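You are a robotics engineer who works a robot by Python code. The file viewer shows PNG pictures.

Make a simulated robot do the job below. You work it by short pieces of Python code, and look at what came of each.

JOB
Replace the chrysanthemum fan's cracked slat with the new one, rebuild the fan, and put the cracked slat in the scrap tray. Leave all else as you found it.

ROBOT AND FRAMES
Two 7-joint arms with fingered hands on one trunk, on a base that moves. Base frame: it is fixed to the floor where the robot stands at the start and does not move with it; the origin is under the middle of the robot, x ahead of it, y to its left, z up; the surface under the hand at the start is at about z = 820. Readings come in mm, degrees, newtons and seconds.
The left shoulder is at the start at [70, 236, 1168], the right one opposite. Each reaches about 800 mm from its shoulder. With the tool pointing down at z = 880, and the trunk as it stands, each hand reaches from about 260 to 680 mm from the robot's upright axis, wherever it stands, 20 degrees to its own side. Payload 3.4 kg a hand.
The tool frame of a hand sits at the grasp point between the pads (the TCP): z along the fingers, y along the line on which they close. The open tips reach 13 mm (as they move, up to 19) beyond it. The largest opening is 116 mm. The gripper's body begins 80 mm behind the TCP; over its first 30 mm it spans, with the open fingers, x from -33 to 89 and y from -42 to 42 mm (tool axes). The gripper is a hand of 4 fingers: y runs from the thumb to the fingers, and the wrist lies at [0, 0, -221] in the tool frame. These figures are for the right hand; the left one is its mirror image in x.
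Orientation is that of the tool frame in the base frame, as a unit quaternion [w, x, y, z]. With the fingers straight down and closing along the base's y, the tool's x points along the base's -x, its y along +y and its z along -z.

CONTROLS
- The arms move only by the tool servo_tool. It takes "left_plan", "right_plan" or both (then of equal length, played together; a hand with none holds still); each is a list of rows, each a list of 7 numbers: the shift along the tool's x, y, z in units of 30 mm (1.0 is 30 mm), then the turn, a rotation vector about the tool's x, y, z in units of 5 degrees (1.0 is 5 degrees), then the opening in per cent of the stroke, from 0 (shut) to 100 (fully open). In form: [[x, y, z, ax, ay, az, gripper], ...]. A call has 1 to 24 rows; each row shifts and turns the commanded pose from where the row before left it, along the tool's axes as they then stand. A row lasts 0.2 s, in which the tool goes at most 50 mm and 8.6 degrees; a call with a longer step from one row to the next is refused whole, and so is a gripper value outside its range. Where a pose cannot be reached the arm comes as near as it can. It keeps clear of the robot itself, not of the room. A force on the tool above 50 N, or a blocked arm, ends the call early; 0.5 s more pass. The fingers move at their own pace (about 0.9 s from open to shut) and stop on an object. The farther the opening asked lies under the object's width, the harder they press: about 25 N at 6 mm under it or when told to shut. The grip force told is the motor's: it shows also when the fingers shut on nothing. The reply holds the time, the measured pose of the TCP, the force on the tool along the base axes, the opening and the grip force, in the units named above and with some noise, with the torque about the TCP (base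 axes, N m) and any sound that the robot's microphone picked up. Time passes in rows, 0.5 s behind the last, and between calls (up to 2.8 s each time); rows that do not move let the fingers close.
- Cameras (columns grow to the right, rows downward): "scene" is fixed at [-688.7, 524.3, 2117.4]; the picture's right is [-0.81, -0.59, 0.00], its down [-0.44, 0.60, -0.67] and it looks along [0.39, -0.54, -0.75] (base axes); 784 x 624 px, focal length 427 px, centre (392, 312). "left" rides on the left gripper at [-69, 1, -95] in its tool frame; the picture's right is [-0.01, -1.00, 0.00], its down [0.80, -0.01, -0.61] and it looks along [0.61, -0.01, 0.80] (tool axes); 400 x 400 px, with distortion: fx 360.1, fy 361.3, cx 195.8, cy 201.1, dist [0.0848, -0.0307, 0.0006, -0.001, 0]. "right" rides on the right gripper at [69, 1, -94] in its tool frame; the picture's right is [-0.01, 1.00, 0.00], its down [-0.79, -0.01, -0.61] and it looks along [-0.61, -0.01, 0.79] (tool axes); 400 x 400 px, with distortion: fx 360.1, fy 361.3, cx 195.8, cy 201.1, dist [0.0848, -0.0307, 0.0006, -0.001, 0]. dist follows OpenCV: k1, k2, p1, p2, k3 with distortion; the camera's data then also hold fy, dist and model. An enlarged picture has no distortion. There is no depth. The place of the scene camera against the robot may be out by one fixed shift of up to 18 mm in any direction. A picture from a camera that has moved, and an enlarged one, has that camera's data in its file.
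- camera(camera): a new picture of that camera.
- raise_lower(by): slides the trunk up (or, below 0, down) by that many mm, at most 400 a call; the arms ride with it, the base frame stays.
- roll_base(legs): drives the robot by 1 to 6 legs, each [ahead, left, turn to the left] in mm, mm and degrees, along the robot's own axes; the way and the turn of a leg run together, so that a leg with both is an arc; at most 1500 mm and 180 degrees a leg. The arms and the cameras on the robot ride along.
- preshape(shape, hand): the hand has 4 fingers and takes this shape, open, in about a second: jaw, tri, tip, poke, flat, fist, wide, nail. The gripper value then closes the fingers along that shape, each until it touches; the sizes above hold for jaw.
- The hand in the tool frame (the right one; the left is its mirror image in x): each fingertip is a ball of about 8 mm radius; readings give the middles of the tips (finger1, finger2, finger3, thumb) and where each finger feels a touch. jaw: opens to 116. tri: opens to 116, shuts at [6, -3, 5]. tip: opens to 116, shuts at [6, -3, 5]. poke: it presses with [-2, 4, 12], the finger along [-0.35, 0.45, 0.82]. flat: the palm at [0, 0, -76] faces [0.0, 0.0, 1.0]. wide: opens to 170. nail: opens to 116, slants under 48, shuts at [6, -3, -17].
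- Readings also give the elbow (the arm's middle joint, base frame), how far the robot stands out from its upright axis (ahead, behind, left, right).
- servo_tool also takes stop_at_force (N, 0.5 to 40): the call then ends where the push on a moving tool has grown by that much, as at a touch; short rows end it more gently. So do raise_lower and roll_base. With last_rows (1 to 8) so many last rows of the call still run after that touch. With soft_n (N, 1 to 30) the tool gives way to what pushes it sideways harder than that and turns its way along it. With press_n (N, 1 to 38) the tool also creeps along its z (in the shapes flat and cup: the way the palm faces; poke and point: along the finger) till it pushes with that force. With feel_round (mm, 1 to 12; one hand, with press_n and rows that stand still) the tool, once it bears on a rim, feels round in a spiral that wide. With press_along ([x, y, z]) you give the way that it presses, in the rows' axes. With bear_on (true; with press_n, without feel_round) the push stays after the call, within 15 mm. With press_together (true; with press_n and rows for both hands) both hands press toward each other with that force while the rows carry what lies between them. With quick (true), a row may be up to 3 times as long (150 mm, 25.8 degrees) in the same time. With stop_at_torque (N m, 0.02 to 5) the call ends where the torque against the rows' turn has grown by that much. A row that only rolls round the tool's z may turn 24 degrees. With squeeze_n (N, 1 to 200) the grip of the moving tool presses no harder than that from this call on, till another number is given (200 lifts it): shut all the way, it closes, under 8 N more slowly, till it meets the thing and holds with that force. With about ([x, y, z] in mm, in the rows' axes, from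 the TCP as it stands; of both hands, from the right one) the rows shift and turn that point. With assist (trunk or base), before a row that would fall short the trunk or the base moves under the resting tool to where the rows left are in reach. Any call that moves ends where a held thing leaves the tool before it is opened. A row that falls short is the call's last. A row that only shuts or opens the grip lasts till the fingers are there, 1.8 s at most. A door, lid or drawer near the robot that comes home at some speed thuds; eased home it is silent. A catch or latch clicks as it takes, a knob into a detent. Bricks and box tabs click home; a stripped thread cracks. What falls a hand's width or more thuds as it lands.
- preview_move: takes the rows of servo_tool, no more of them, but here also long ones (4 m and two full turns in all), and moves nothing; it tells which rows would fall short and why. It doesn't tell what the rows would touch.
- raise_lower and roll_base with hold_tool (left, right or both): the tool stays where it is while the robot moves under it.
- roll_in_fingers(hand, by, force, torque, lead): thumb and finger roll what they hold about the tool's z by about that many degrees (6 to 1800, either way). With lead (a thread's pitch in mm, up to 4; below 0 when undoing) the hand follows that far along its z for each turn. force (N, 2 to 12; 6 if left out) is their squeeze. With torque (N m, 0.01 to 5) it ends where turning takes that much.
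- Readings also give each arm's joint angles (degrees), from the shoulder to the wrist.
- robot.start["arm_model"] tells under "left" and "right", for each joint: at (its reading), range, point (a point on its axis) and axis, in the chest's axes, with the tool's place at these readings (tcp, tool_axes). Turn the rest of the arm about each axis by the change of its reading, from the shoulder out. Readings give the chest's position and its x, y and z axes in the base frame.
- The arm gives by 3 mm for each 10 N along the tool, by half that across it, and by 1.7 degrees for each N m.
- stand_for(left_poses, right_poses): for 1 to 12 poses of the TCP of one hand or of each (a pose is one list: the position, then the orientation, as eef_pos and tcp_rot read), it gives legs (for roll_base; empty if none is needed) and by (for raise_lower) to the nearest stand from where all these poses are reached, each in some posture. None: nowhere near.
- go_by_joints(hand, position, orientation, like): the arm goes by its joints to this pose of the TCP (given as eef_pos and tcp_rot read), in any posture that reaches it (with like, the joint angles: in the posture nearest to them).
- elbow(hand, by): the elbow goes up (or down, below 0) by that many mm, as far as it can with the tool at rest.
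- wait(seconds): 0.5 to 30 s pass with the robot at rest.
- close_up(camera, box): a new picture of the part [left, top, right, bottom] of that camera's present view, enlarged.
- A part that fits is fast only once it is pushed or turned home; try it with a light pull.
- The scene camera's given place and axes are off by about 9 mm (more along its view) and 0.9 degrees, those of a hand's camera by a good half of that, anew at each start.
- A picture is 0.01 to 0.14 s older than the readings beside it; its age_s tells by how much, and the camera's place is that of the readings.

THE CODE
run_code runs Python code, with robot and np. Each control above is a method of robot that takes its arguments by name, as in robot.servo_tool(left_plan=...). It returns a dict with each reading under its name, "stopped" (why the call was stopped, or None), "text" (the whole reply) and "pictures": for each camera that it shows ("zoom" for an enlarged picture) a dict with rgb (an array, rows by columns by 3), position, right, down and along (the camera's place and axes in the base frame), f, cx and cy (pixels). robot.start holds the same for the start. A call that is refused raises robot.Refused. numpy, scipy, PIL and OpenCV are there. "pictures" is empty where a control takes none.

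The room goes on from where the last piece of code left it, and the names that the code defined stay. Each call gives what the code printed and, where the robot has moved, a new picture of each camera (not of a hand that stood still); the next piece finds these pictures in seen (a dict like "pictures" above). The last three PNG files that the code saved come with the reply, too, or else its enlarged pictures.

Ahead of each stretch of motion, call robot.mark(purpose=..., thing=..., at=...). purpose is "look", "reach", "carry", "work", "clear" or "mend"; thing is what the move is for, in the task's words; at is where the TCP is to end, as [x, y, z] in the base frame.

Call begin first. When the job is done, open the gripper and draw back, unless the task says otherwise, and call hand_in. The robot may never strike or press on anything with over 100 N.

Request:
begin()

```text
The code runs in /workdir/runs/start0.
t: 0.0
left_eef_pos: [475.3, 301.7, 1100.8]
left_tcp_rot: [-0.001, 0.0, 1.0, 0.0]
left_wrist_force: [0.0, -0.3, 0.3]
left_wrist_torque: [0.01, 0.01, -0.02]
left_grip_width: 116.0
left_grasp_force: 0.1
left_shape: jaw
left_fingertips: [[-18.8, 66.3, 5.5], [18.9, 66.2, 5.1], [18.9, -65.3, 5.3], [-18.7, -65.6, 4.9]]
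left_joint angles: [94.4, 57.0, -68.1, 94.3, -85.3, 115.2, -51.2]
left_elbow: [242.2, 449.5, 1192.5]
right_eef_pos: [546.3, -160.9, 1110.3]
right_tcp_rot: [0.0, 0.0, 1.0, 0.0]
right_wrist_force: [0.9, -0.1, 0.4]
right_wrist_torque: [-0.02, 0.01, 0.0]
right_grip_width: 115.9
right_grasp_force: 0.0
right_shape: jaw
right_fingertips: [[19.0, 65.8, 4.8], [-19.0, 65.5, 5.1], [-19.4, -66.2, 5.8], [19.0, -65.5, 4.7]]
right_joint angles: [95.7, 26.1, -67.3, 70.1, -94.0, 115.3, 134.2]
right_elbow: [325.9, -329.6, 1206.8]
trunk travel left (down, up): [-675.0, 265.0]
robot x, y, heading: [-0.8, 1.1, 0.3]
stands out: [597.0, 263.0, 523.0, 407.0]
chest position: [4.0, 0.9, 1167.4]
chest axes: [[1.0, 0.0, -0.0032], [0.0, 1.0, -0.0006], [0.0032, 0.0006, 1.0]]
at 0 s; pictures: scene, right, left
```

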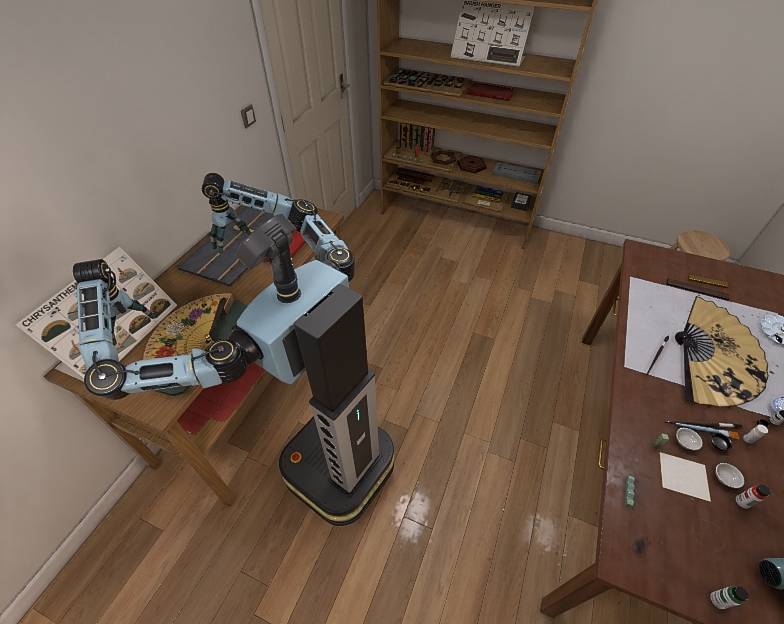

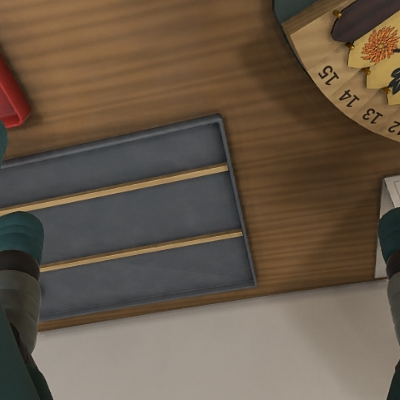

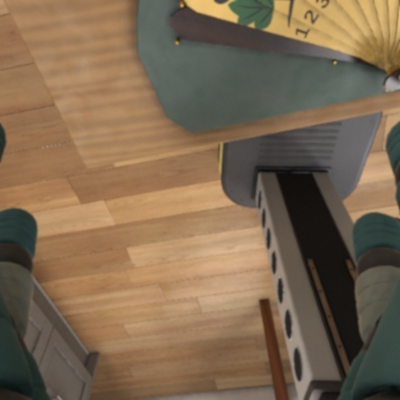

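```python
import pprint
print(robot.start.keys())
for k,v in robot.start.items():
    if k not in('pictures','text'): print(k, v)
r=robot.close_up(camera='scene',box=[10,230,190,400])
r=robot.close_up(camera='scene',box=[120,270,280,430])
r=robot.close_up(camera='scene',box=[160,170,340,330])
```

```text
dict_keys(['stopped', 'text', 't', 'left_eef_pos', 'left_tcp_rot', 'left_wrist_force', 'left_wrist_torque', 'left_grip_width', 'left_grasp_force', 'left_shape', 'left_fingertips', 'left_joint angles', 'left_elbow', 'right_eef_pos', 'right_tcp_rot', 'right_wrist_force', 'right_wrist_torque', 'right_grip_width', 'right_grasp_force', 'right_shape', 'right_fingertips', 'right_joint angles', 'right_elbow', 'trunk travel left (down, up)', 'robot x, y, heading', 'stands out', 'chest position', 'chest axes', 'pictures', 'arm_model'])
stopped None
t 0.0
left_eef_pos [475.3, 301.7, 1100.8]
left_tcp_rot [-0.001, 0.0, 1.0, 0.0]
left_wrist_force [0.0, -0.3, 0.3]
left_wrist_torque [0.01, 0.01, -0.02]
left_grip_width 116.0
left_grasp_force 0.1
left_shape jaw
left_fingertips [[-18.8, 66.3, 5.5], [18.9, 66.2, 5.1], [18.9, -65.3, 5.3], [-18.7, -65.6, 4.9]]
left_joint angles [94.4, 57.0, -68.1, 94.3, -85.3, 115.2, -51.2]
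left_elbow [242.2, 449.5, 1192.5]
right_eef_pos [546.3, -160.9, 1110.3]
right_tcp_rot [0.0, 0.0, 1.0, 0.0]
right_wrist_force [0.9, -0.1, 0.4]
right_wrist_torque [-0.02, 0.01, 0.0]
right_grip_width 115.9
right_grasp_force 0.0
right_shape jaw
right_fingertips [[19.0, 65.8, 4.8], [-19.0, 65.5, 5.1], [-19.4, -66.2, 5.8], [19.0, -65.5, 4.7]]
right_joint angles [95.7, 26.1, -67.3, 70.1, -94.0, 115.3, 134.2]
right_elbow [325.9, -329.6, 1206.8]
trunk travel left (down, up) [-675.0, 265.0]
robot x, y, heading [-0.8, 1.1, 0.3]
stands out [597.0, 263.0, 523.0, 407.0]
chest position [4.0, 0.9, 1167.4]
chest axes [[1.0, 0.0, -0.0032], [0.0, 1.0, -0.0006], [0.0032, 0.0006, 1.0]]
arm_model {'left': {'at': [94.42, 57.05, -68.07, 94.32, -85.35, 115.24, -51.2], 'range': [[-66.0, 170.0], [-23.0, 147.0], [-147.0, 147.0], [2.0, 144.0], [-164.0, 164.0], [-115.0, 115.0], [-172.0, 172.0]], 'point': [[66.3, 168.5, 0.4], [66.3, 235.4, 0.4], [110.8, 304.2, 4.1], [236.0, 450.4, 25.0], [321.3, 418.3, 68.9], [466.4, 301.3, 157.6], [466.7, 301.3, 102.6]], 'axis': [[0.0, -1.0, -0.0006], [-0.0802, -0.0006, 0.9968], [-0.5422, -0.8391, -0.0442], [0.3868, -0.2026, -0.8997], [-0.703, 0.5667, -0.4298], [0.6263, 0.7796, 0.0035], [-0.0052, -0.0004, 1.0]], 'slides': [False, False, False, False, False, False, False], 'tcp': [467.6, 301.4, -63.8], 'tool_axes': [[-1.0, -0.0004, -0.0052], [-0.0004, 1.0, 0.0004], [0.0052, 0.0004, -1.0]]}, 'right': {'at': [95.73, 26.06, -67.34, 70.09, -93.97, 115.27, 134.19], 'range': [[-66.0, 170.0], [-23.0, 147.0], [-147.0, 147.0], [2.0, 144.0], [-164.0, 164.0], [-115.0, 115.0], [-172.0, 172.0]], 'point': [[66.3, -169.9, 0.2], [66.3, -236.8, 0.2], [139.6, -272.9, 7.7], [321.1, -333.2, 37.6], [404.4, -292.0, 77.8], [537.7, -162.1, 166.9], [538.1, -162.1, 111.9]], 'axis': [[0.0, -1.0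, -0.0006], [0.103, 0.0006, -0.9947], [0.8935, -0.4394, 0.0922], [-0.2634, -0.3467, 0.9002], [0.6462, 0.6295, 0.4315], [-0.6964, 0.7177, -0.0042], [0.0066, 0.0005, -1.0]], 'slides': [False, False, False, False, False, False, False], 'tcp': [539.2, -162.0, -54.5], 'tool_axes': [[-1.0, 0.001, -0.0066], [0.001, 1.0, 0.0005], [0.0066, 0.0005, -1.0]]}}
at 0 s; pictures: 002_zoom.png, 003_zoom.png, 004_zoom.png
```

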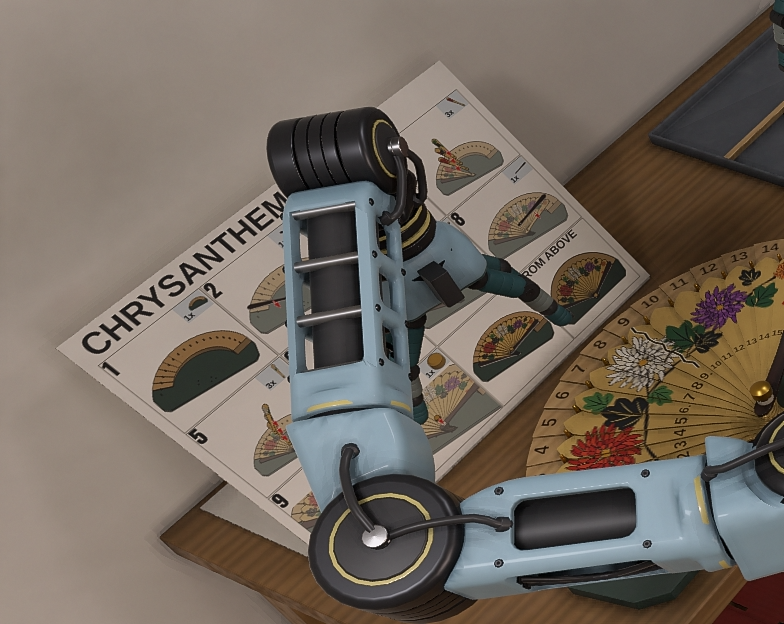

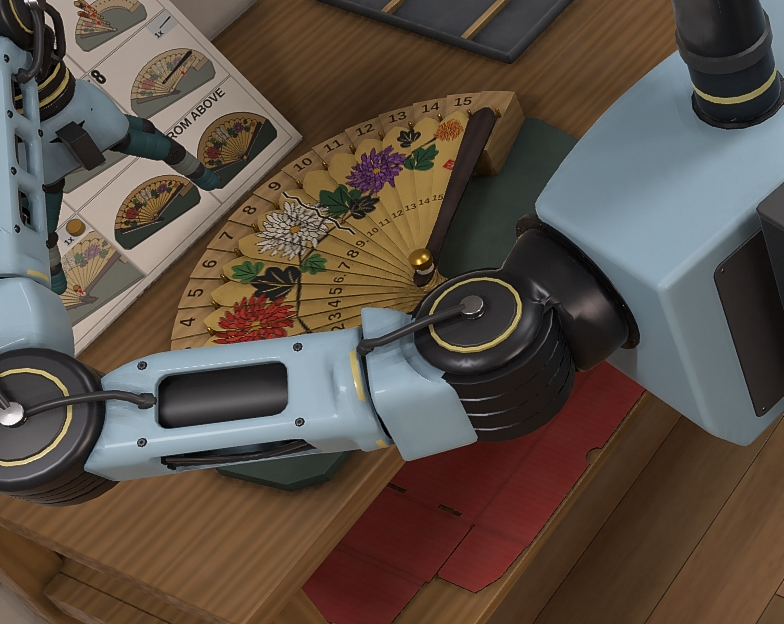

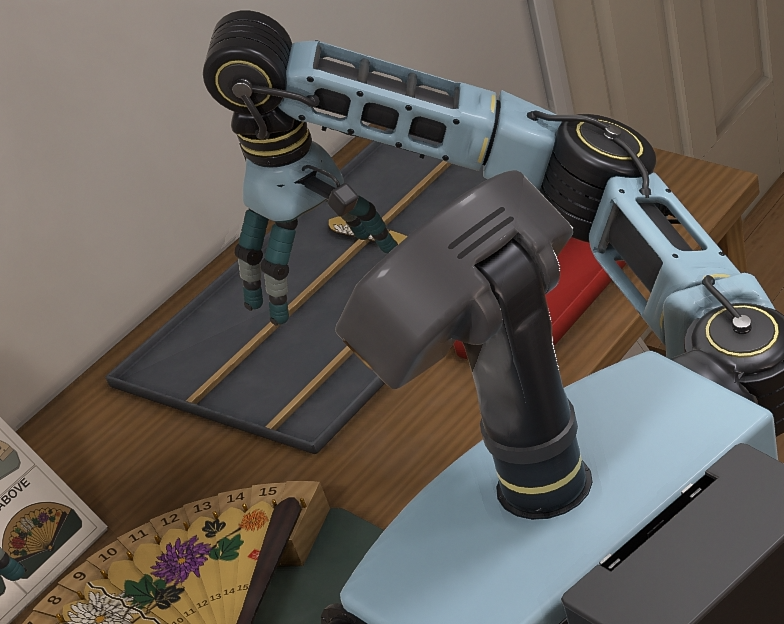

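```python
r=robot.close_up(camera='scene',box=[150,285,240,365])
r=robot.close_up(camera='right',box=[270,0,400,130])
r=robot.close_up(camera='left',box=[200,0,400,160])
for k,p in robot.start['pictures'].items():
    print(k,{a:b for a,b in p.items() if a!='rgb'})
```

```text
scene {'position': array([-688.7,  524.3, 2117.4]), 'right': array([-0.8067, -0.5909,  0.    ]), 'down': array([-0.4404,  0.6013, -0.6667]), 'along': array([ 0.394 , -0.5379, -0.7453]), 'f': 426.8, 'cx': 392.0, 'cy': 312.0, 'age_s': 0.049}
right {'position': array([ 477.1, -160.3, 1203.7]), 'right': array([7.200e-03, 9.999e-01, 7.000e-04]), 'down': array([ 0.7944, -0.0062,  0.6074]), 'along': array([ 0.6073, -0.0038, -0.7944]), 'f': 360.1, 'cx': 195.8, 'cy': 201.1, 'fy': 361.3, 'dist': array([ 0.0848, -0.0307,  0.0006, -0.001 ,  0.    ]), 'model': 'radial', 'age_s': 0.035}
left {'position': array([ 543.1,  303.7, 1195.2]), 'right': array([ 0.0086, -1.    ,  0.0018]), 'down': array([-0.7935, -0.0057,  0.6086]), 'along': array([-0.6086, -0.0067, -0.7935]), 'f': 360.1, 'cx': 195.8, 'cy': 201.1, 'fy': 361.3, 'dist': array([ 0.0848, -0.0307,  0.0006, -0.001 ,  0.    ]), 'model': 'radial', 'age_s': 0.041}
at 0 s; pictures: 005_zoom.png, 006_zoom.png, 007_zoom.png
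```

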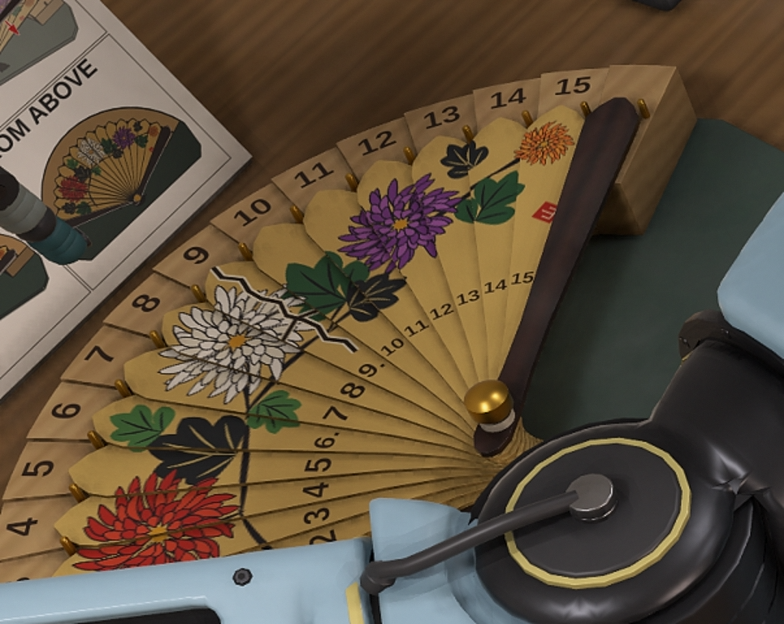

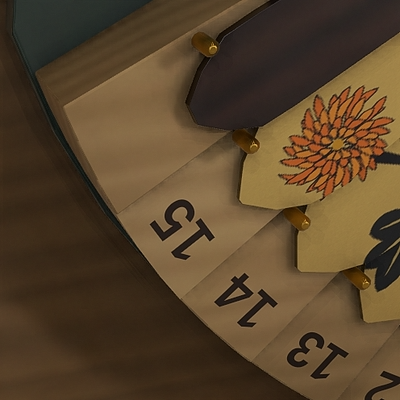

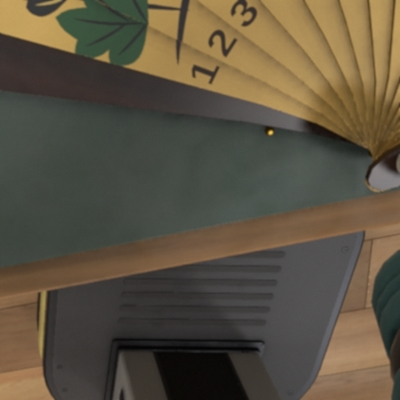

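```python
r=robot.close_up(camera='scene',box=[100,240,190,330])
r=robot.close_up(camera='scene',box=[100,290,180,370])
r=robot.close_up(camera='scene',box=[15,290,105,390])
```

```text
at 0 s; pictures: 008_zoom.png, 009_zoom.png, 010_zoom.png
```

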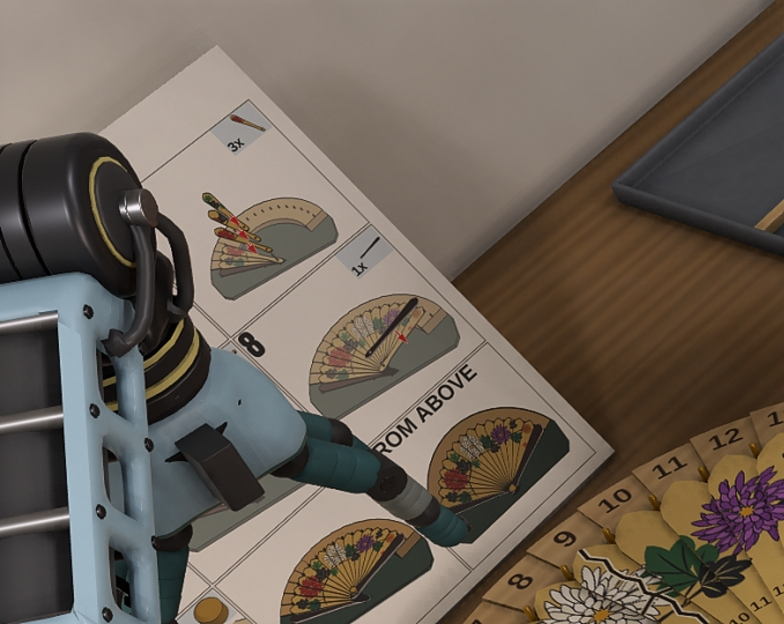

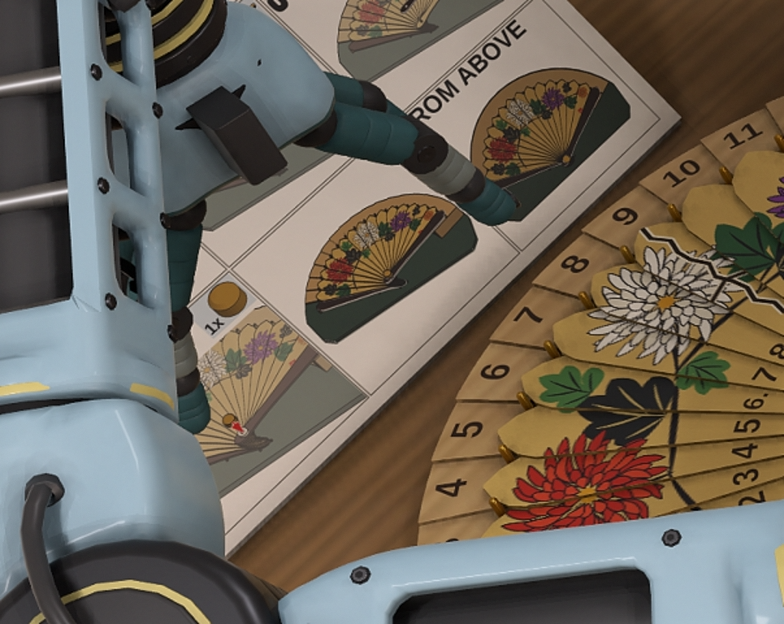

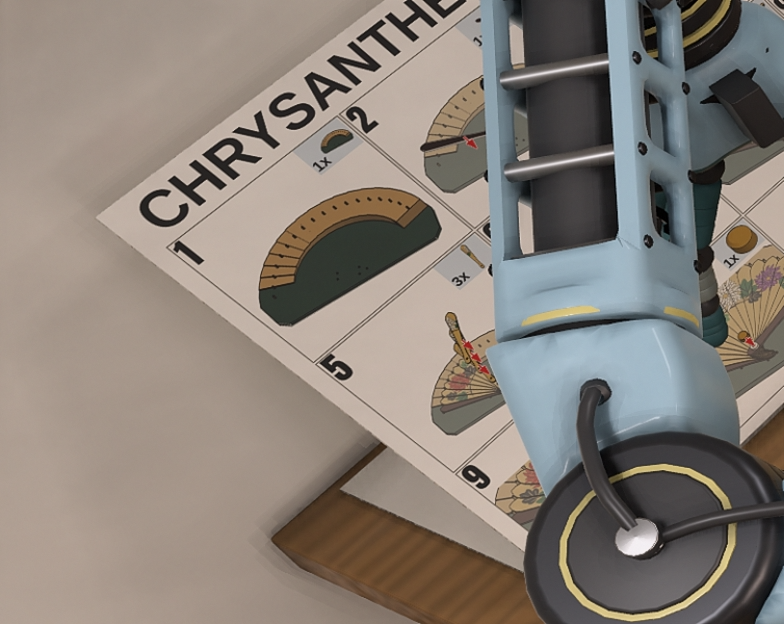

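```python
import cv2, json
from PIL import Image, ImageDraw
from scipy.spatial.transform import Rotation as Rot
np.set_printoptions(precision=2,suppress=True)
def ray(p,u,v):
    fy=p.get('fy',p['f'])
    if p.get('dist') is not None and np.any(p['dist']):
        K=np.array([[p['f'],0,p['cx']],[0,fy,p['cy']],[0,0,1.]])
        x,y=cv2.undistortPoints(np.array([[[u,v]]],float),K,np.array(p['dist'],float))[0,0]
    else:
        x,y=(u-p['cx'])/p['f'],(v-p['cy'])/fy
    d=np.array(p['along'])+x*np.array(p['right'])+y*np.array(p['down'])
    return np.array(p['position'],float),d/np.linalg.norm(d)
def onz(p,u,v,z):
    o,d=ray(p,u,v); return o+d*(z-o[2])/d[2]
def proj(p,P):
    q=np.array(P,float)-p['position']
    z=q@p['along']; x=q@p['right']/z; y=q@p['down']/z
    if p.get('dist') is not None and np.any(p['dist']):
        k1,k2,p1,p2,k3=p['dist']; r2=x*x+y*y; s=1+k1*r2+k2*r2**2+k3*r2**3
        x,y=x*s+2*p1*x*y+p2*(r2+2*x*x), y*s+p1*(r2+2*y*y)+2*p2*x*y
    return np.array([p['cx']+p['f']*x,p['cy']+p.get('fy',p['f'])*y])
def tri(obs):
    A=np.zeros((3,3));b=np.zeros(3);rs=[]
    for p,u,v in obs:
        o,d=ray(p,u,v);M=np.eye(3)-np.outer(d,d);A+=M;b+=M@o;rs.append((o,M))
    P=np.linalg.solve(A,b)
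    return P,[round(float(np.linalg.norm(M@(P-o))),2) for o,M in rs]
def zoom(cam,box):
    return robot.close_up(camera=cam,box=[float(b) for b in box])['pictures']['zoom']
S0=robot.start['pictures']
zs=zoom('scene',[150,285,240,365])
print({a:b for a,b in zs.items() if a!='rgb'})
zl=zoom('left',[330,30,400,110])
zr=zoom('right',[270,0,400,130])
print('guard outer peg',tri([(zs,643,103),(zr,209,48)]))
print('peg 15/g',tri([(zs,585,104),(zr,253,146)]))
print('peg 14/15',tri([(zs,526,114),(zr,303,224)]))
for z in (820,840,860,880,900): print(z,onz(zs,489,402,z),onz(S0['left'],393,83,z))
for n,uv in dict(a=(221,114),b=(257,288),c=(0,160),d=(35,322),r1=(228,167),r1b=(0,211),r2=(243,233),r2b=(42,269),red=(30,125)).items(): print(n,onz(S0['right'],*uv,825))
```

```text
{'position': array([-688.7,  524.3, 2117.4]), 'right': array([-0.81, -0.59,  0.  ]), 'down': array([-0.44,  0.6 , -0.67]), 'along': array([ 0.39, -0.54, -0.75]), 'f': 3329.1, 'cx': 1928.6, 'cy': 210.6, 'age_s': 0.049}
guard outer peg (array([542.9 , -42.37, 875.28]), [3.6, 3.6])
peg 15/g (array([567.97, -24.39, 873.89]), [3.2, 3.2])
peg 14/15 (array([590.8 ,  -3.08, 870.12]), [2.83, 2.83])
820 [499.25 114.02 820.  ] [409.51  98.83 820.  ]
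840 [480.93 120.35 840.  ] [416.64 109.75 840.  ]
860 [462.62 126.67 860.  ] [423.76 120.67 860.  ]
880 [444.31 133.   880.  ] [430.88 131.59 880.  ]
900 [426.   139.32 900.  ] [438.   142.51 900.  ]
a [ 645.15 -133.15  825.  ]
b [942.7  -64.89 825.  ]
c [ 703.26 -394.86  825.  ]
d [1025.64 -440.82  825.  ]
r1 [ 714.14 -122.01  825.  ]
r1b [ 780.91 -420.68  825.  ]
r2 [823.82 -95.64 825.  ]
r2b [ 893.7  -395.78  825.  ]
red [ 658.1  -347.03  825.  ]
at 0 s; pictures: 011_zoom.png, 012_zoom.png, 013_zoom.png
```

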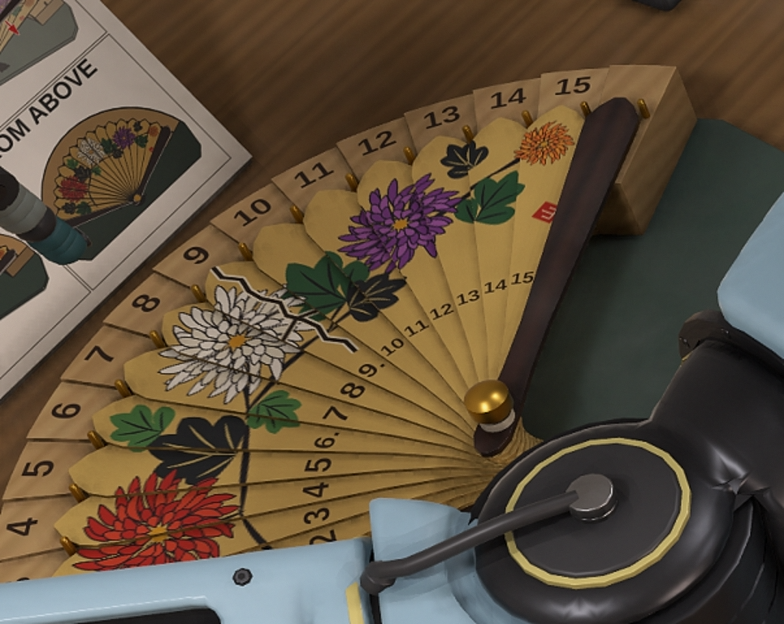

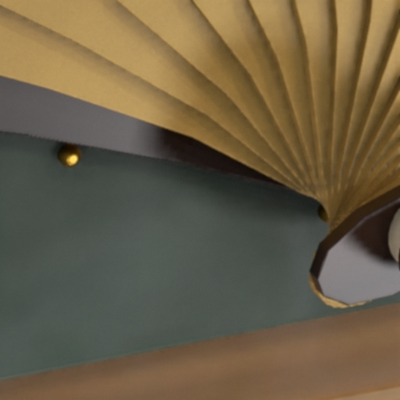

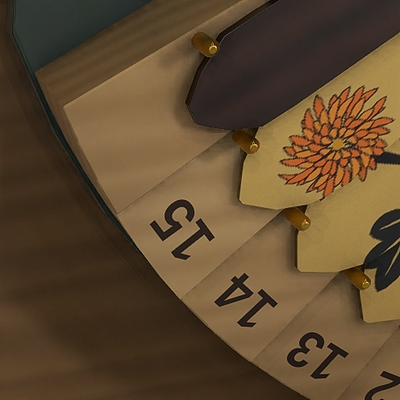

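```python
def projN(p,P):
    q=P-np.array(p['position'])
    z=q@p['along']; x=q@p['right']/z; y=q@p['down']/z
    if p.get('dist') is not None and np.any(p['dist']):
        k1,k2,p1,p2,k3=p['dist']; r2=x*x+y*y; s=1+k1*r2+k2*r2**2+k3*r2**3
        bad=r2>1.2
        x,y=x*s+2*p1*x*y+p2*(r2+2*x*x), y*s+p1*(r2+2*y*y)+2*p2*x*y
        x=np.where(bad,99,x)
    x=np.where(z>0,x,99)
    return p['cx']+p['f']*x,p['cy']+p.get('fy',p['f'])*y
def topdown(p,z,x0,x1,y0,y1,s=1.0,grid=100,name=None):
    # picture: up = +x, left = +y ; s px per mm
    H=int((x1-x0)*s);W=int((y1-y0)*s)
    X=x1-(np.arange(H)+.5)/s;Y=y1-(np.arange(W)+.5)/s
    P=np.stack([np.repeat(X[:,None],W,1),np.repeat(Y[None],H,0),np.full((H,W),z)],-1)
    u,v=projN(p,P)
    im=cv2.remap(np.ascontiguousarray(p['rgb']),u.astype('f4'),v.astype('f4'),cv2.INTER_CUBIC)
    I=Image.fromarray(im);d=ImageDraw.Draw(I)
    if grid:
        for x in np.arange(np.ceil(x0/grid)*grid,x1,grid):
            d.line([(0,(x1-x)*s),(W,(x1-x)*s)],fill=(0,255,255));d.text((2,(x1-x)*s),str(int(x)),fill=(255,255,0))
        for y in np.arange(np.ceil(y0/grid)*grid,y1,grid):
            d.line([((y1-y)*s,0),((y1-y)*s,H)],fill=(0,255,255));d.text(((y1-y)*s+2,2),str(int(y)),fill=(255,255,0))
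    if name: I.save(name)
    return I
zb=zoom('scene',[20,160,370,440])
topdown(zb,820,150,1150,-800,700,0.8,100,'map.png')
topdown(S0['right'],820,150,1150,-800,700,0.8,100,'mapr.png')
topdown(S0['left'],820,150,1150,-800,700,0.8,100,'mapl.png')
```

```text
at 0 s; pictures: map.png, mapr.png, mapl.png
```

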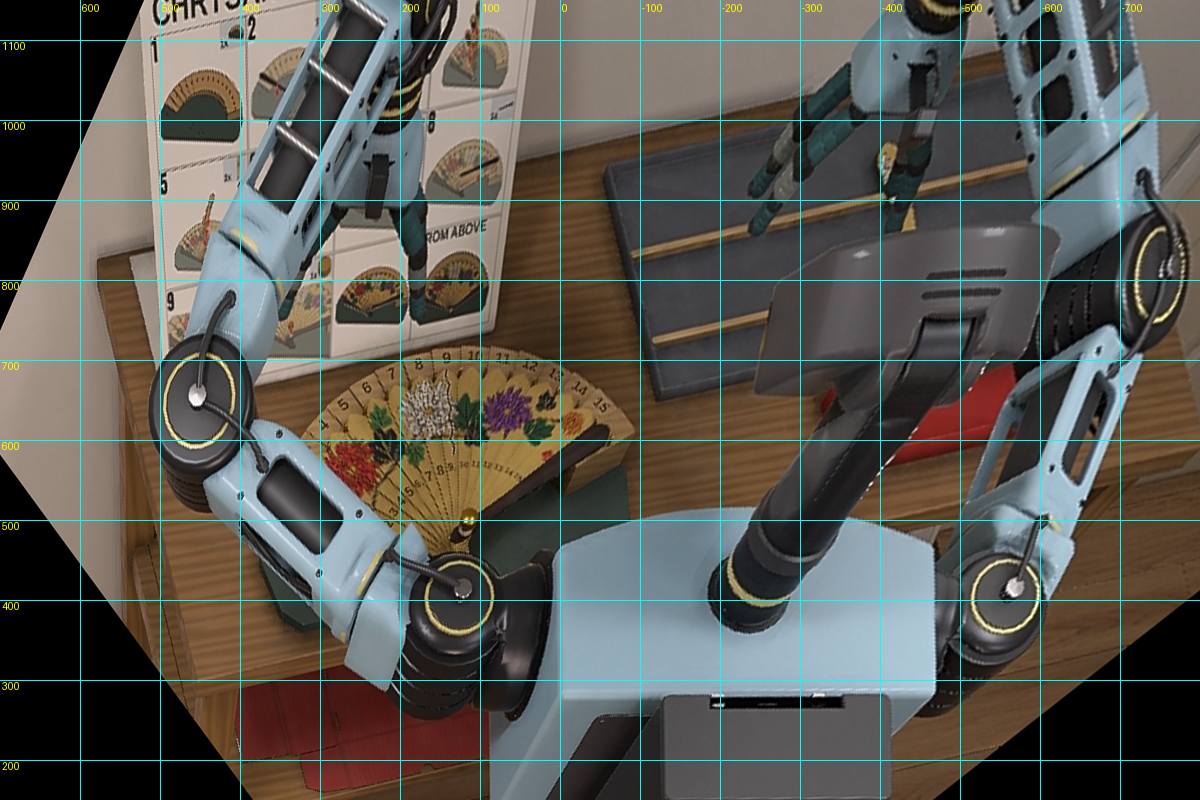

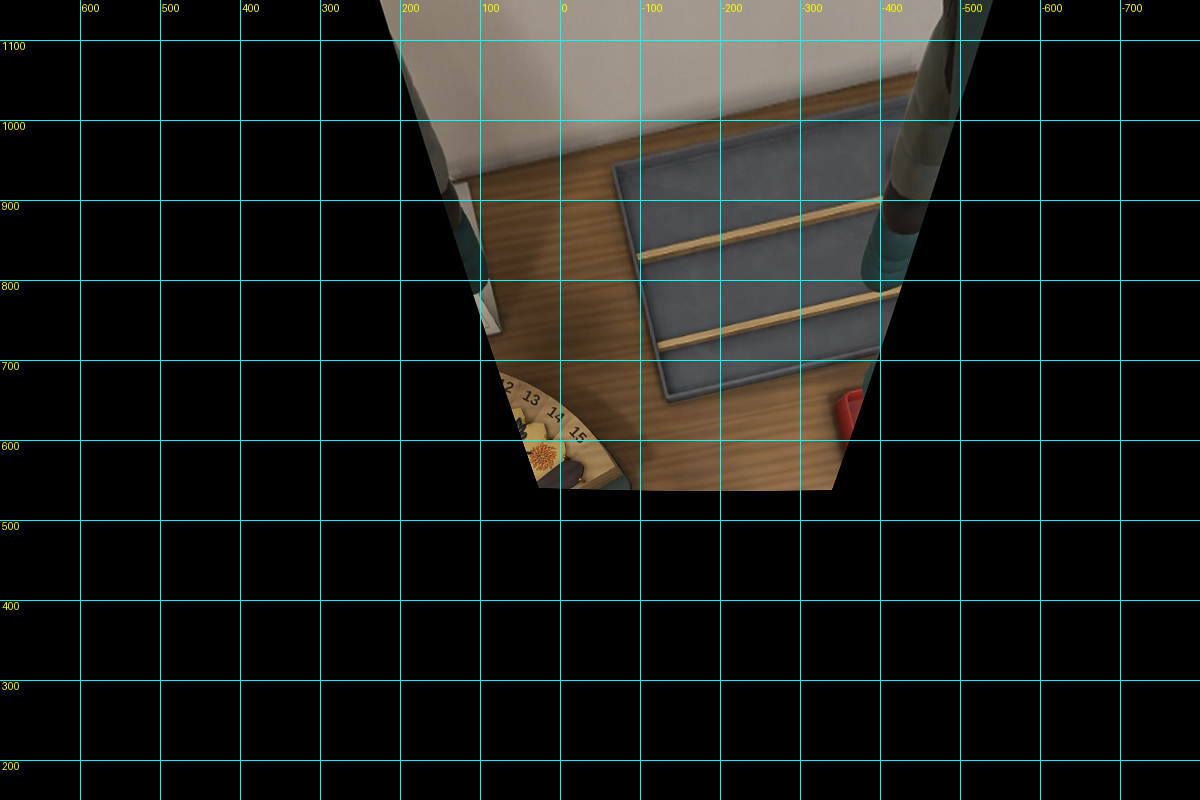

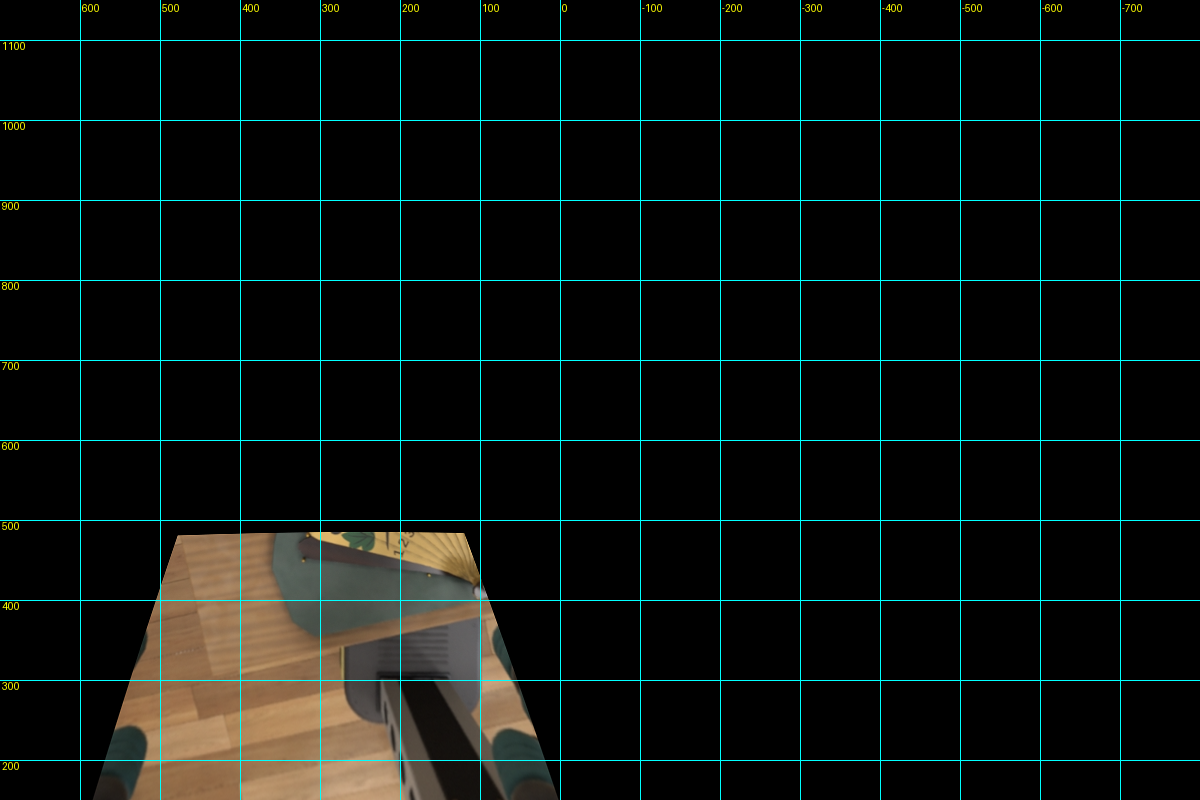

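```python
zt=zoom('scene',[130,320,410,540])
TH=np.radians(12.6); eA=np.array([np.cos(TH),np.sin(TH),0]); eL=np.array([-np.sin(TH),np.cos(TH),0]); eZ=np.array([0,0,1.])
def T2B(a,l,z): return a*eA+l*eL+z*eZ
def B2T(P): return np.array([P@eA,P@eL,P[2]])
zq=zoom('scene',[250,180,380,290])
```

```text
at 0 s; pictures: 015_zoom.png, 016_zoom.png
```

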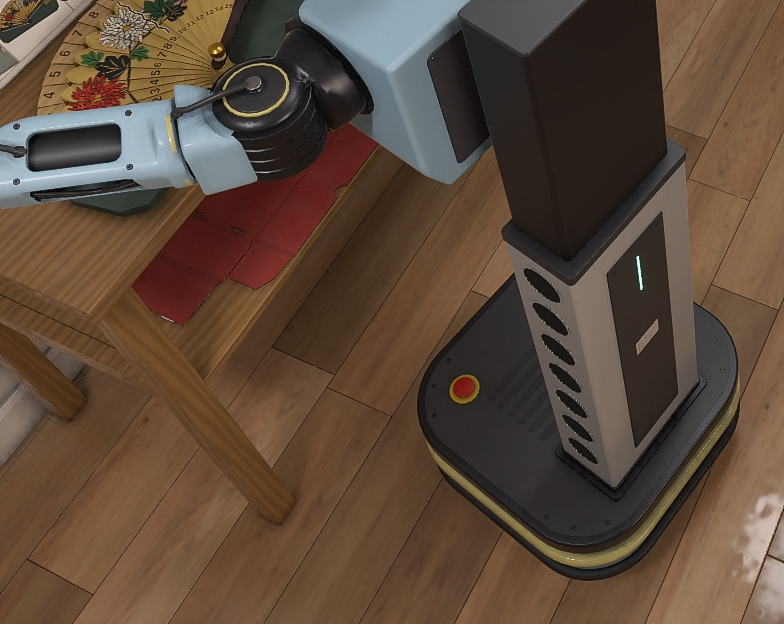

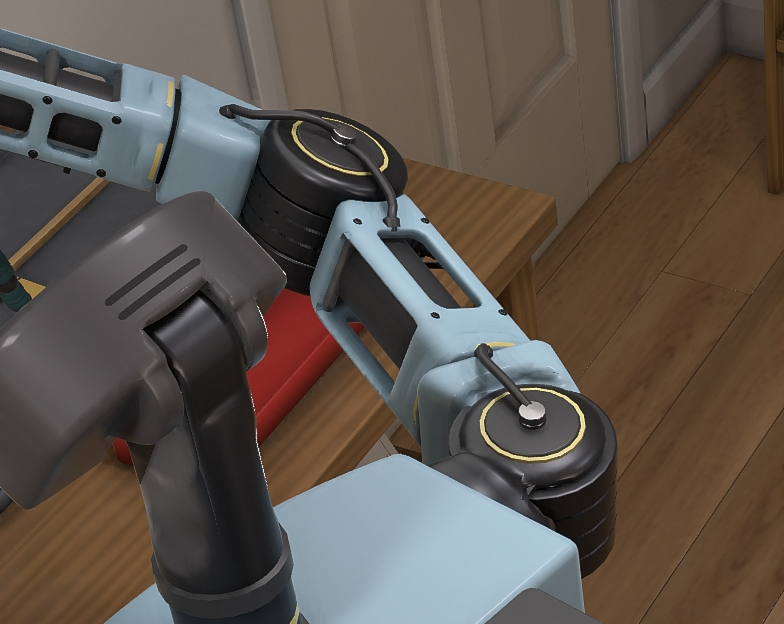

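```python
def on_plane(p,u,v,n,c):
    o,d=ray(p,u,v); return o+d*(c-o@n)/(d@n)
print('table corner',B2T(onz(zt,103,315,820)),'right corner',B2T(onz(zq,556,198,820)))
print('leg foot',B2T(onz(zt,280,522,0)))
for a in (400,420,440): print('shelf edge',B2T(on_plane(zt,300,275,eA,a)))
print('base top front',[on_plane(zt,440,350,np.array([1,0,0.]),x) for x in (220,250,263)])
print('col', onz(zt,612,487,180),onz(zt,570,457,180))
print('chest low',[on_plane(zt,440,182,np.array([0,1.,0]),y) for y in (130,160)])
print('red',B2T(onz(zq,122,462,820)),B2T(onz(zq,362,330,820)),B2T(onz(zq,283,291,840)))
AM=robot.start['arm_model']
def fk(h,q):
    m=AM[h];R=np.eye(3);t=np.zeros(3);pts=[]
    for i in range(7):
        ax=np.array(m['axis'][i]);ax/=np.linalg.norm(ax);p=np.array(m['point'][i])
        pts.append(R@p+t)
        Ri=Rot.from_rotvec(ax*np.radians(q[i]-m['at'][i])).as_matrix()
        t=R@(p-Ri@p)+t;R=R@Ri
    return R@np.array(m['tcp'])+t, R@np.array(m['tool_axes']).T, pts
from scipy.optimize import least_squares
def ik(h,P,R,q0,w=0.02):
    rg=np.array(AM[h]['range']);q0=np.clip(q0,rg[:,0]+1e-3,rg[:,1]-1e-3)
    def f(q):
        p,r,_=fk(h,q)
        return np.r_[p-P,300*Rot.from_matrix(r@R.T).as_rotvec(),w*(q-q0)]
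    s=least_squares(f,q0,bounds=(rg[:,0],rg[:,1]))
    return s.x,np.linalg.norm(s.fun[:6])
def Rdown(az):
    # tool z down, tool x at azimuth az (deg, base frame)
    a=np.radians(az);x=np.array([np.cos(a),np.sin(a),0]);z=np.array([0,0,-1.]);return np.stack([x,np.cross(z,x),z],1)
def quat(R):
    q=Rot.from_matrix(R).as_quat();return [float(q[3]),float(q[0]),float(q[1]),float(q[2])]
def q2R(q): return Rot.from_quat([q[1],q[2],q[3],q[0]]).as_matrix()
poses={'cap':(454,37,895,0),'guard':(490,-72,875,-72),'guardup':(490,-72,950,-72),'s9':(568,19,850,-9),'s9up':(568,19,950,-9),
 'tray0':(745,-300,835,0),'new':(745,-611,835,0),'newup':(745,-611,920,0),'scrap':(510,-620,860,-90),'scrap2':(510,-620,860,90)}
for (a0,l0,hd,zc) in [(200,-120,0,1167),(220,-100,0,1167),(240,-100,0,1167),(220,-80,0,1130),(200,-150,15,1167)]:
    print(a0,l0,hd,zc)
    Rb=Rot.from_euler('z',hd,degrees=True).as_matrix()
    for n,(a,l,z,az) in poses.items():
        P=Rb.T@(np.array([a,l,z])-[a0,l0,zc]);R=Rb.T@Rdown(az)
        q,e=ik('right',P,R,np.array([70,26,-60,80,-80,90,-46.]))
        print('  ',n,round(e,1),q.round(0))
```

```text
table corner [371.87 370.8  820.  ] right corner [ 400.25 -914.07  820.  ]
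leg foot [412.95 358.44   0.  ]
shelf edge [400.   119.82 463.15]
shelf edge [420.   108.5  428.61]
shelf edge [440.    97.18 394.06]
base top front [array([220.  , 111.43, 224.41]), array([250.  ,  97.8 , 161.92]), array([263.  ,  91.89, 134.83])]
col [-142.06  102.79  180.  ] [-57.46 106.69 180.  ]
chest low [array([ 11.46, 130.  , 959.65]), array([ -41.82,  160.  , 1047.74])]
red [ 552.09 -457.31  820.  ] [ 462.63 -680.35  820.  ] [ 535.91 -678.3   840.  ]
200 -120 0 1167
   cap 0.0 [  71.  -14.  -88.   93. -108.   97.   16.]
   guard 0.0 [  52.    7.  -76.  113. -123.  110.   76.]
   guardup 0.0 [  69.    6.  -75.  114. -104.  109.   85.]
   s9 0.0 [  69.  -10.  -87.   76. -111.   91.    4.]
   s9up 0.0 [  81.  -10.  -81.   79. -101.   99.    7.]
   tray0 0.0 [  69.   32.  -78.   74. -107.   86.  -49.]
   new 0.0 [  69.   51.  -72.   46. -100.   82.  -96.]
   newup 0.0 [  76.   55.  -70.   53. -102.   92.  -94.]
   scrap 0.0 [ 60. 106. -81. 113. -90.  68.   7.]
   scrap2 1.8 [  56.  106.  -79.  113.  -90.   67. -172.]
220 -100 0 1167
   cap 0.0 [  70.  -11.  -88.  101. -109.   99.   20.]
   guard 0.0 [  49.   10.  -75.  119. -124.  113.   78.]
   guardup 0.0 [  69.   10.  -75.  121. -103.  110.   88.]
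   s9 0.0 [  67.   -5.  -87.   85. -113.   93.    8.]
   s9up 0.0 [  79.   -6.  -80.   88. -101.  100.   11.]
   tray0 0.0 [  67.   38.  -76.   82. -108.   87.  -48.]
   new 0.0 [  66.   56.  -71.   51. -100.   82.  -97.]
   newup 0.0 [  74.   60.  -68.   57. -101.   92.  -95.]
   scrap 0.0 [ 60. 110. -84. 112. -89.  66.   3.]
   scrap2 14.7 [  51.  110.  -77.  115.  -90.   64. -172.]
240 -100 0 1167
   cap 0.0 [  69.  -13.  -89.  103. -109.  100.   24.]
   guard 0.0 [  46.   10.  -76.  122. -126.  115.   81.]
   guardup 0.0 [  68.    9.  -76.  124. -103.  110.   92.]
   s9 0.0 [  66.   -5.  -87.   89. -114.   94.   11.]
   s9up 0.0 [  79.   -6.  -81.   92. -101.  101.   15.]
   tray0 0.0 [  65.   41.  -76.   88. -108.   87.  -45.]
   new 0.0 [ 63.  62. -69.  60. -99.  81. -93.]
   newup 0.0 [  71.   65.  -66.   65. -100.   93.  -92.]
   scrap 0.0 [ 61. 114. -86. 115. -89.  65.   2.]
   scrap2 16.9 [  49.  114.  -78.  118.  -90.   61. -172.]
220 -80 0 1130
   cap 0.0 [  75.   -8.  -85.  107. -102.  101.   23.]
   guard 0.0 [  57.   14.  -74.  125. -114.  113.   83.]
   guardup 0.0 [ 81.  15. -76. 124. -91. 105.  90.]
   s9 0.0 [  71.   -1.  -84.   92. -109.   97.   10.]
   s9up 0.0 [ 83.  -2. -78.  93. -96. 103.  12.]
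   tray0 0.0 [  69.   42.  -74.   85. -105.   91.  -49.]
   new 0.0 [  71.   57.  -70.   48. -100.   86. -100.]
   newup 0.0 [  80.   59.  -69.   51. -102.   97.  -99.]
   scrap 0.0 [ 64. 112. -81. 110. -86.  73.  -2.]
   scrap2 29.3 [  60.  111.  -77.  115.  -90.   72. -172.]
200 -150 15 1167
   cap 0.0 [  69.   -5.  -85.   98. -109.  100.   25.]
   guard 0.0 [  47.   15.  -69.  120. -125.  114.   86.]
   guardup 0.0 [  67.   16.  -71.  121. -104.  111.   96.]
   s9 0.0 [  67.    4.  -83.   86. -113.   94.   14.]
   s9up 0.0 [  78.    4.  -78.   89. -102.  101.   17.]
   tray0 0.0 [  61.   55.  -71.   93. -107.   86.  -38.]
   new 0.0 [ 55.  82. -70.  72. -90.  74. -86.]
   newup 0.0 [ 63.  86. -66.  77. -91.  87. -85.]
   scrap 0.0 [ 62. 131. -95. 122. -88.  59.   5.]
   scrap2 6.3 [  63.  130.  -95.  123.  -90.   59. -172.]
at 0 s; pictures: none, as the robot has not moved
```

```python
zc0=zoom('scene',[190,320,225,350])
zc1=zoom('scene',[112,315,147,345])
print(B2T(on_plane(S0['scene'],121,248,eL,-85)),B2T(on_plane(S0['scene'],17,323,eL,325)))
zn=zoom('scene',[215,205,275,250])
```

```text
[ 896.91  -85.   1067.  ] [ 928.89  325.   1052.51]
at 0 s; pictures: 017_zoom.png, 018_zoom.png, 019_zoom.png
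```

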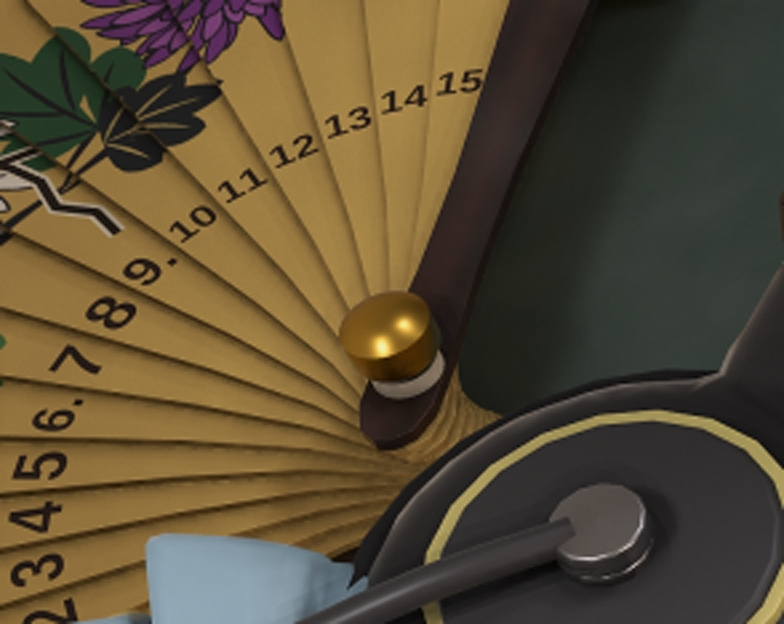

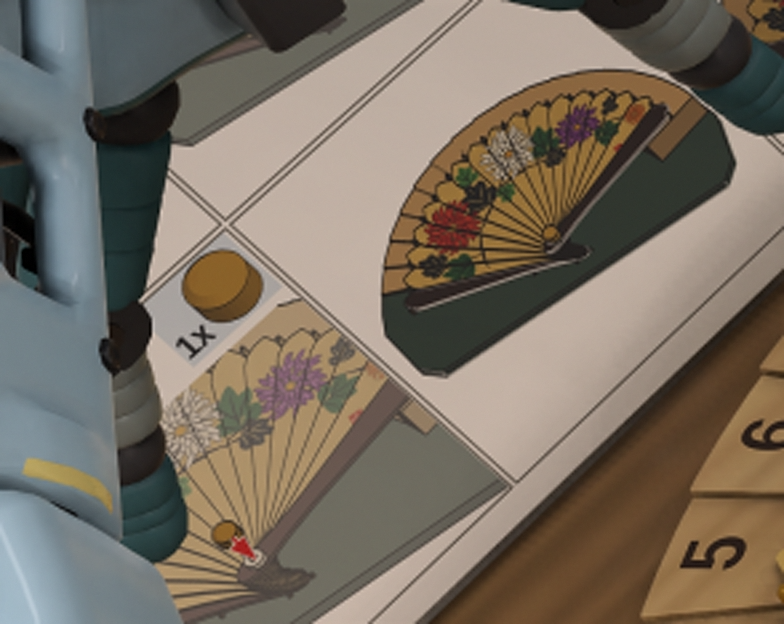

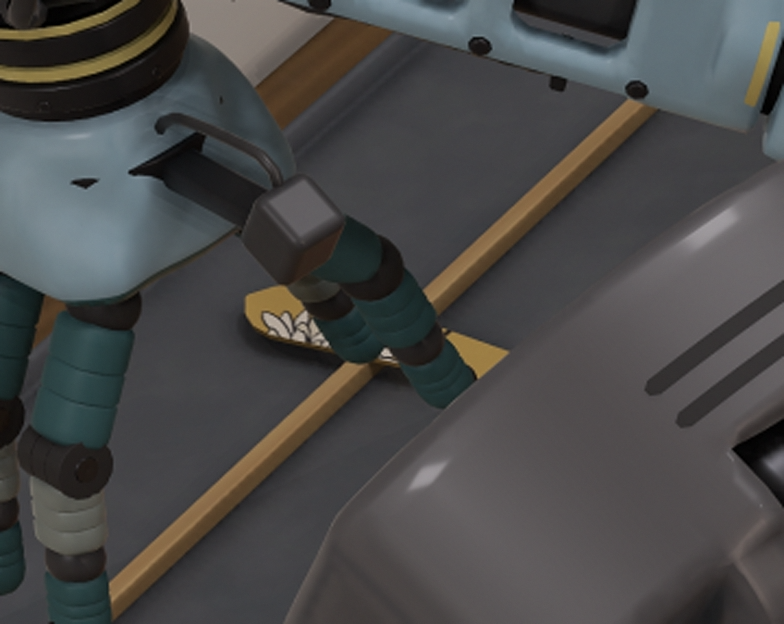

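```python
def show(r,keys=('eef_pos','tcp_rot','wrist_force','wrist_torque','grip_width','grasp_force','joint angles')):
    print('t',r.get('t'),'stopped',r.get('stopped'))
    for h in ('left','right'):
        print(h,{k:r.get(h+'_'+k) for k in keys})
    print(r.get('robot x, y, heading'),r.get('chest position'))
robot.mark(purpose='reach',thing='chrysanthemum fan',at=[790,-60,1110])
r=robot.roll_base(legs=[[222,-48,12.3]])
print(r['text'])
```

```text
t: 2.7
left_eef_pos: [623.9, 371.2, 1102.0]
left_tcp_rot: [-0.001, -0.105, 0.994, -0.001]
left_wrist_force: [-0.7, 0.0, -0.3]
left_wrist_torque: [0.01, 0.03, 0.0]
left_grip_width: 116.0
left_grasp_force: 0.1
left_shape: jaw
left_fingertips: [[-18.8, 66.3, 5.5], [18.9, 66.2, 5.1], [18.9, -65.3, 5.3], [-18.7, -65.6, 4.9]]
left_joint angles: [94.4, 57.1, -68.1, 94.3, -85.3, 115.3, -51.2]
left_elbow: [361.1, 469.5, 1192.0]
right_eef_pos: [792.0, -65.8, 1109.9]
right_tcp_rot: [0.0, -0.105, 0.994, -0.001]
right_wrist_force: [0.6, -0.2, 0.7]
right_wrist_torque: [0.0, -0.03, 0.01]
right_grip_width: 115.9
right_grasp_force: 0.0
right_shape: jaw
right_fingertips: [[19.0, 65.8, 4.8], [-19.0, 65.5, 5.1], [-19.4, -66.2, 5.8], [19.0, -65.5, 4.7]]
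right_joint angles: [95.8, 26.0, -67.4, 70.0, -94.0, 115.3, 134.1]
right_elbow: [613.6, -278.6, 1206.4]
trunk travel left (down, up): [-675.0, 265.0]
robot x, y, heading: [222.6, -23.7, 12.2]
stands out: [596.0, 263.0, 523.0, 407.0]
chest position: [226.8, -23.3, 1168.1]
chest axes: [[0.9777, 0.2099, -0.0027], [-0.2099, 0.9777, -0.0006], [0.0025, 0.0012, 1.0]]
at 3 s; pictures: scene, right, left
```

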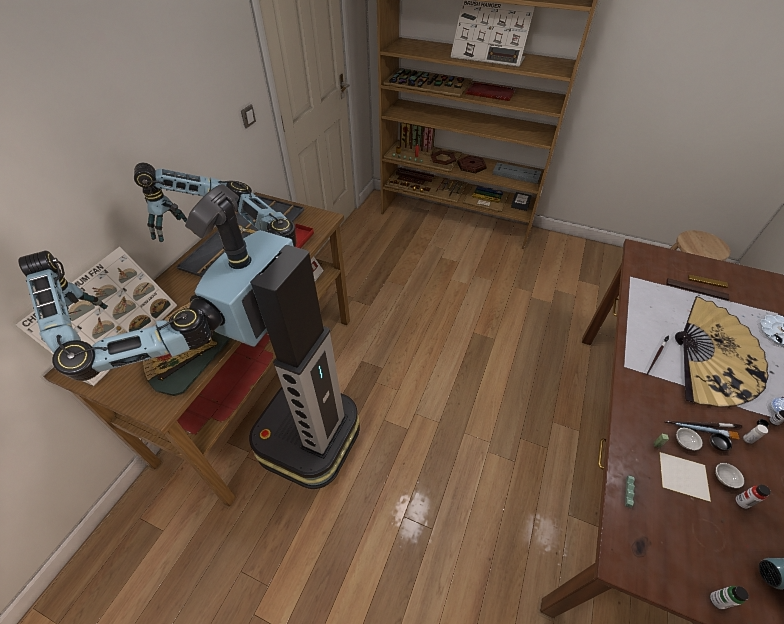

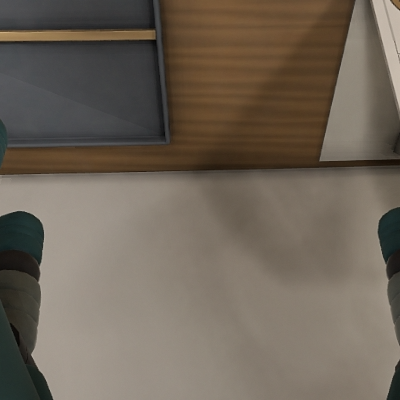

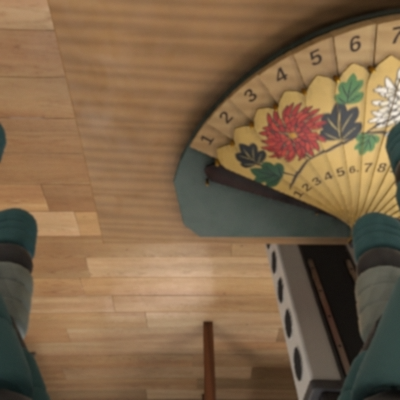

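```python
S1=seen
z1=zoom('scene',[60,245,180,345])
z2=zoom('scene',[230,180,350,275])
z3=zoom('left',[170,0,400,240])
```

```text
at 3 s; pictures: 022_zoom.png, 023_zoom.png, 024_zoom.png
```

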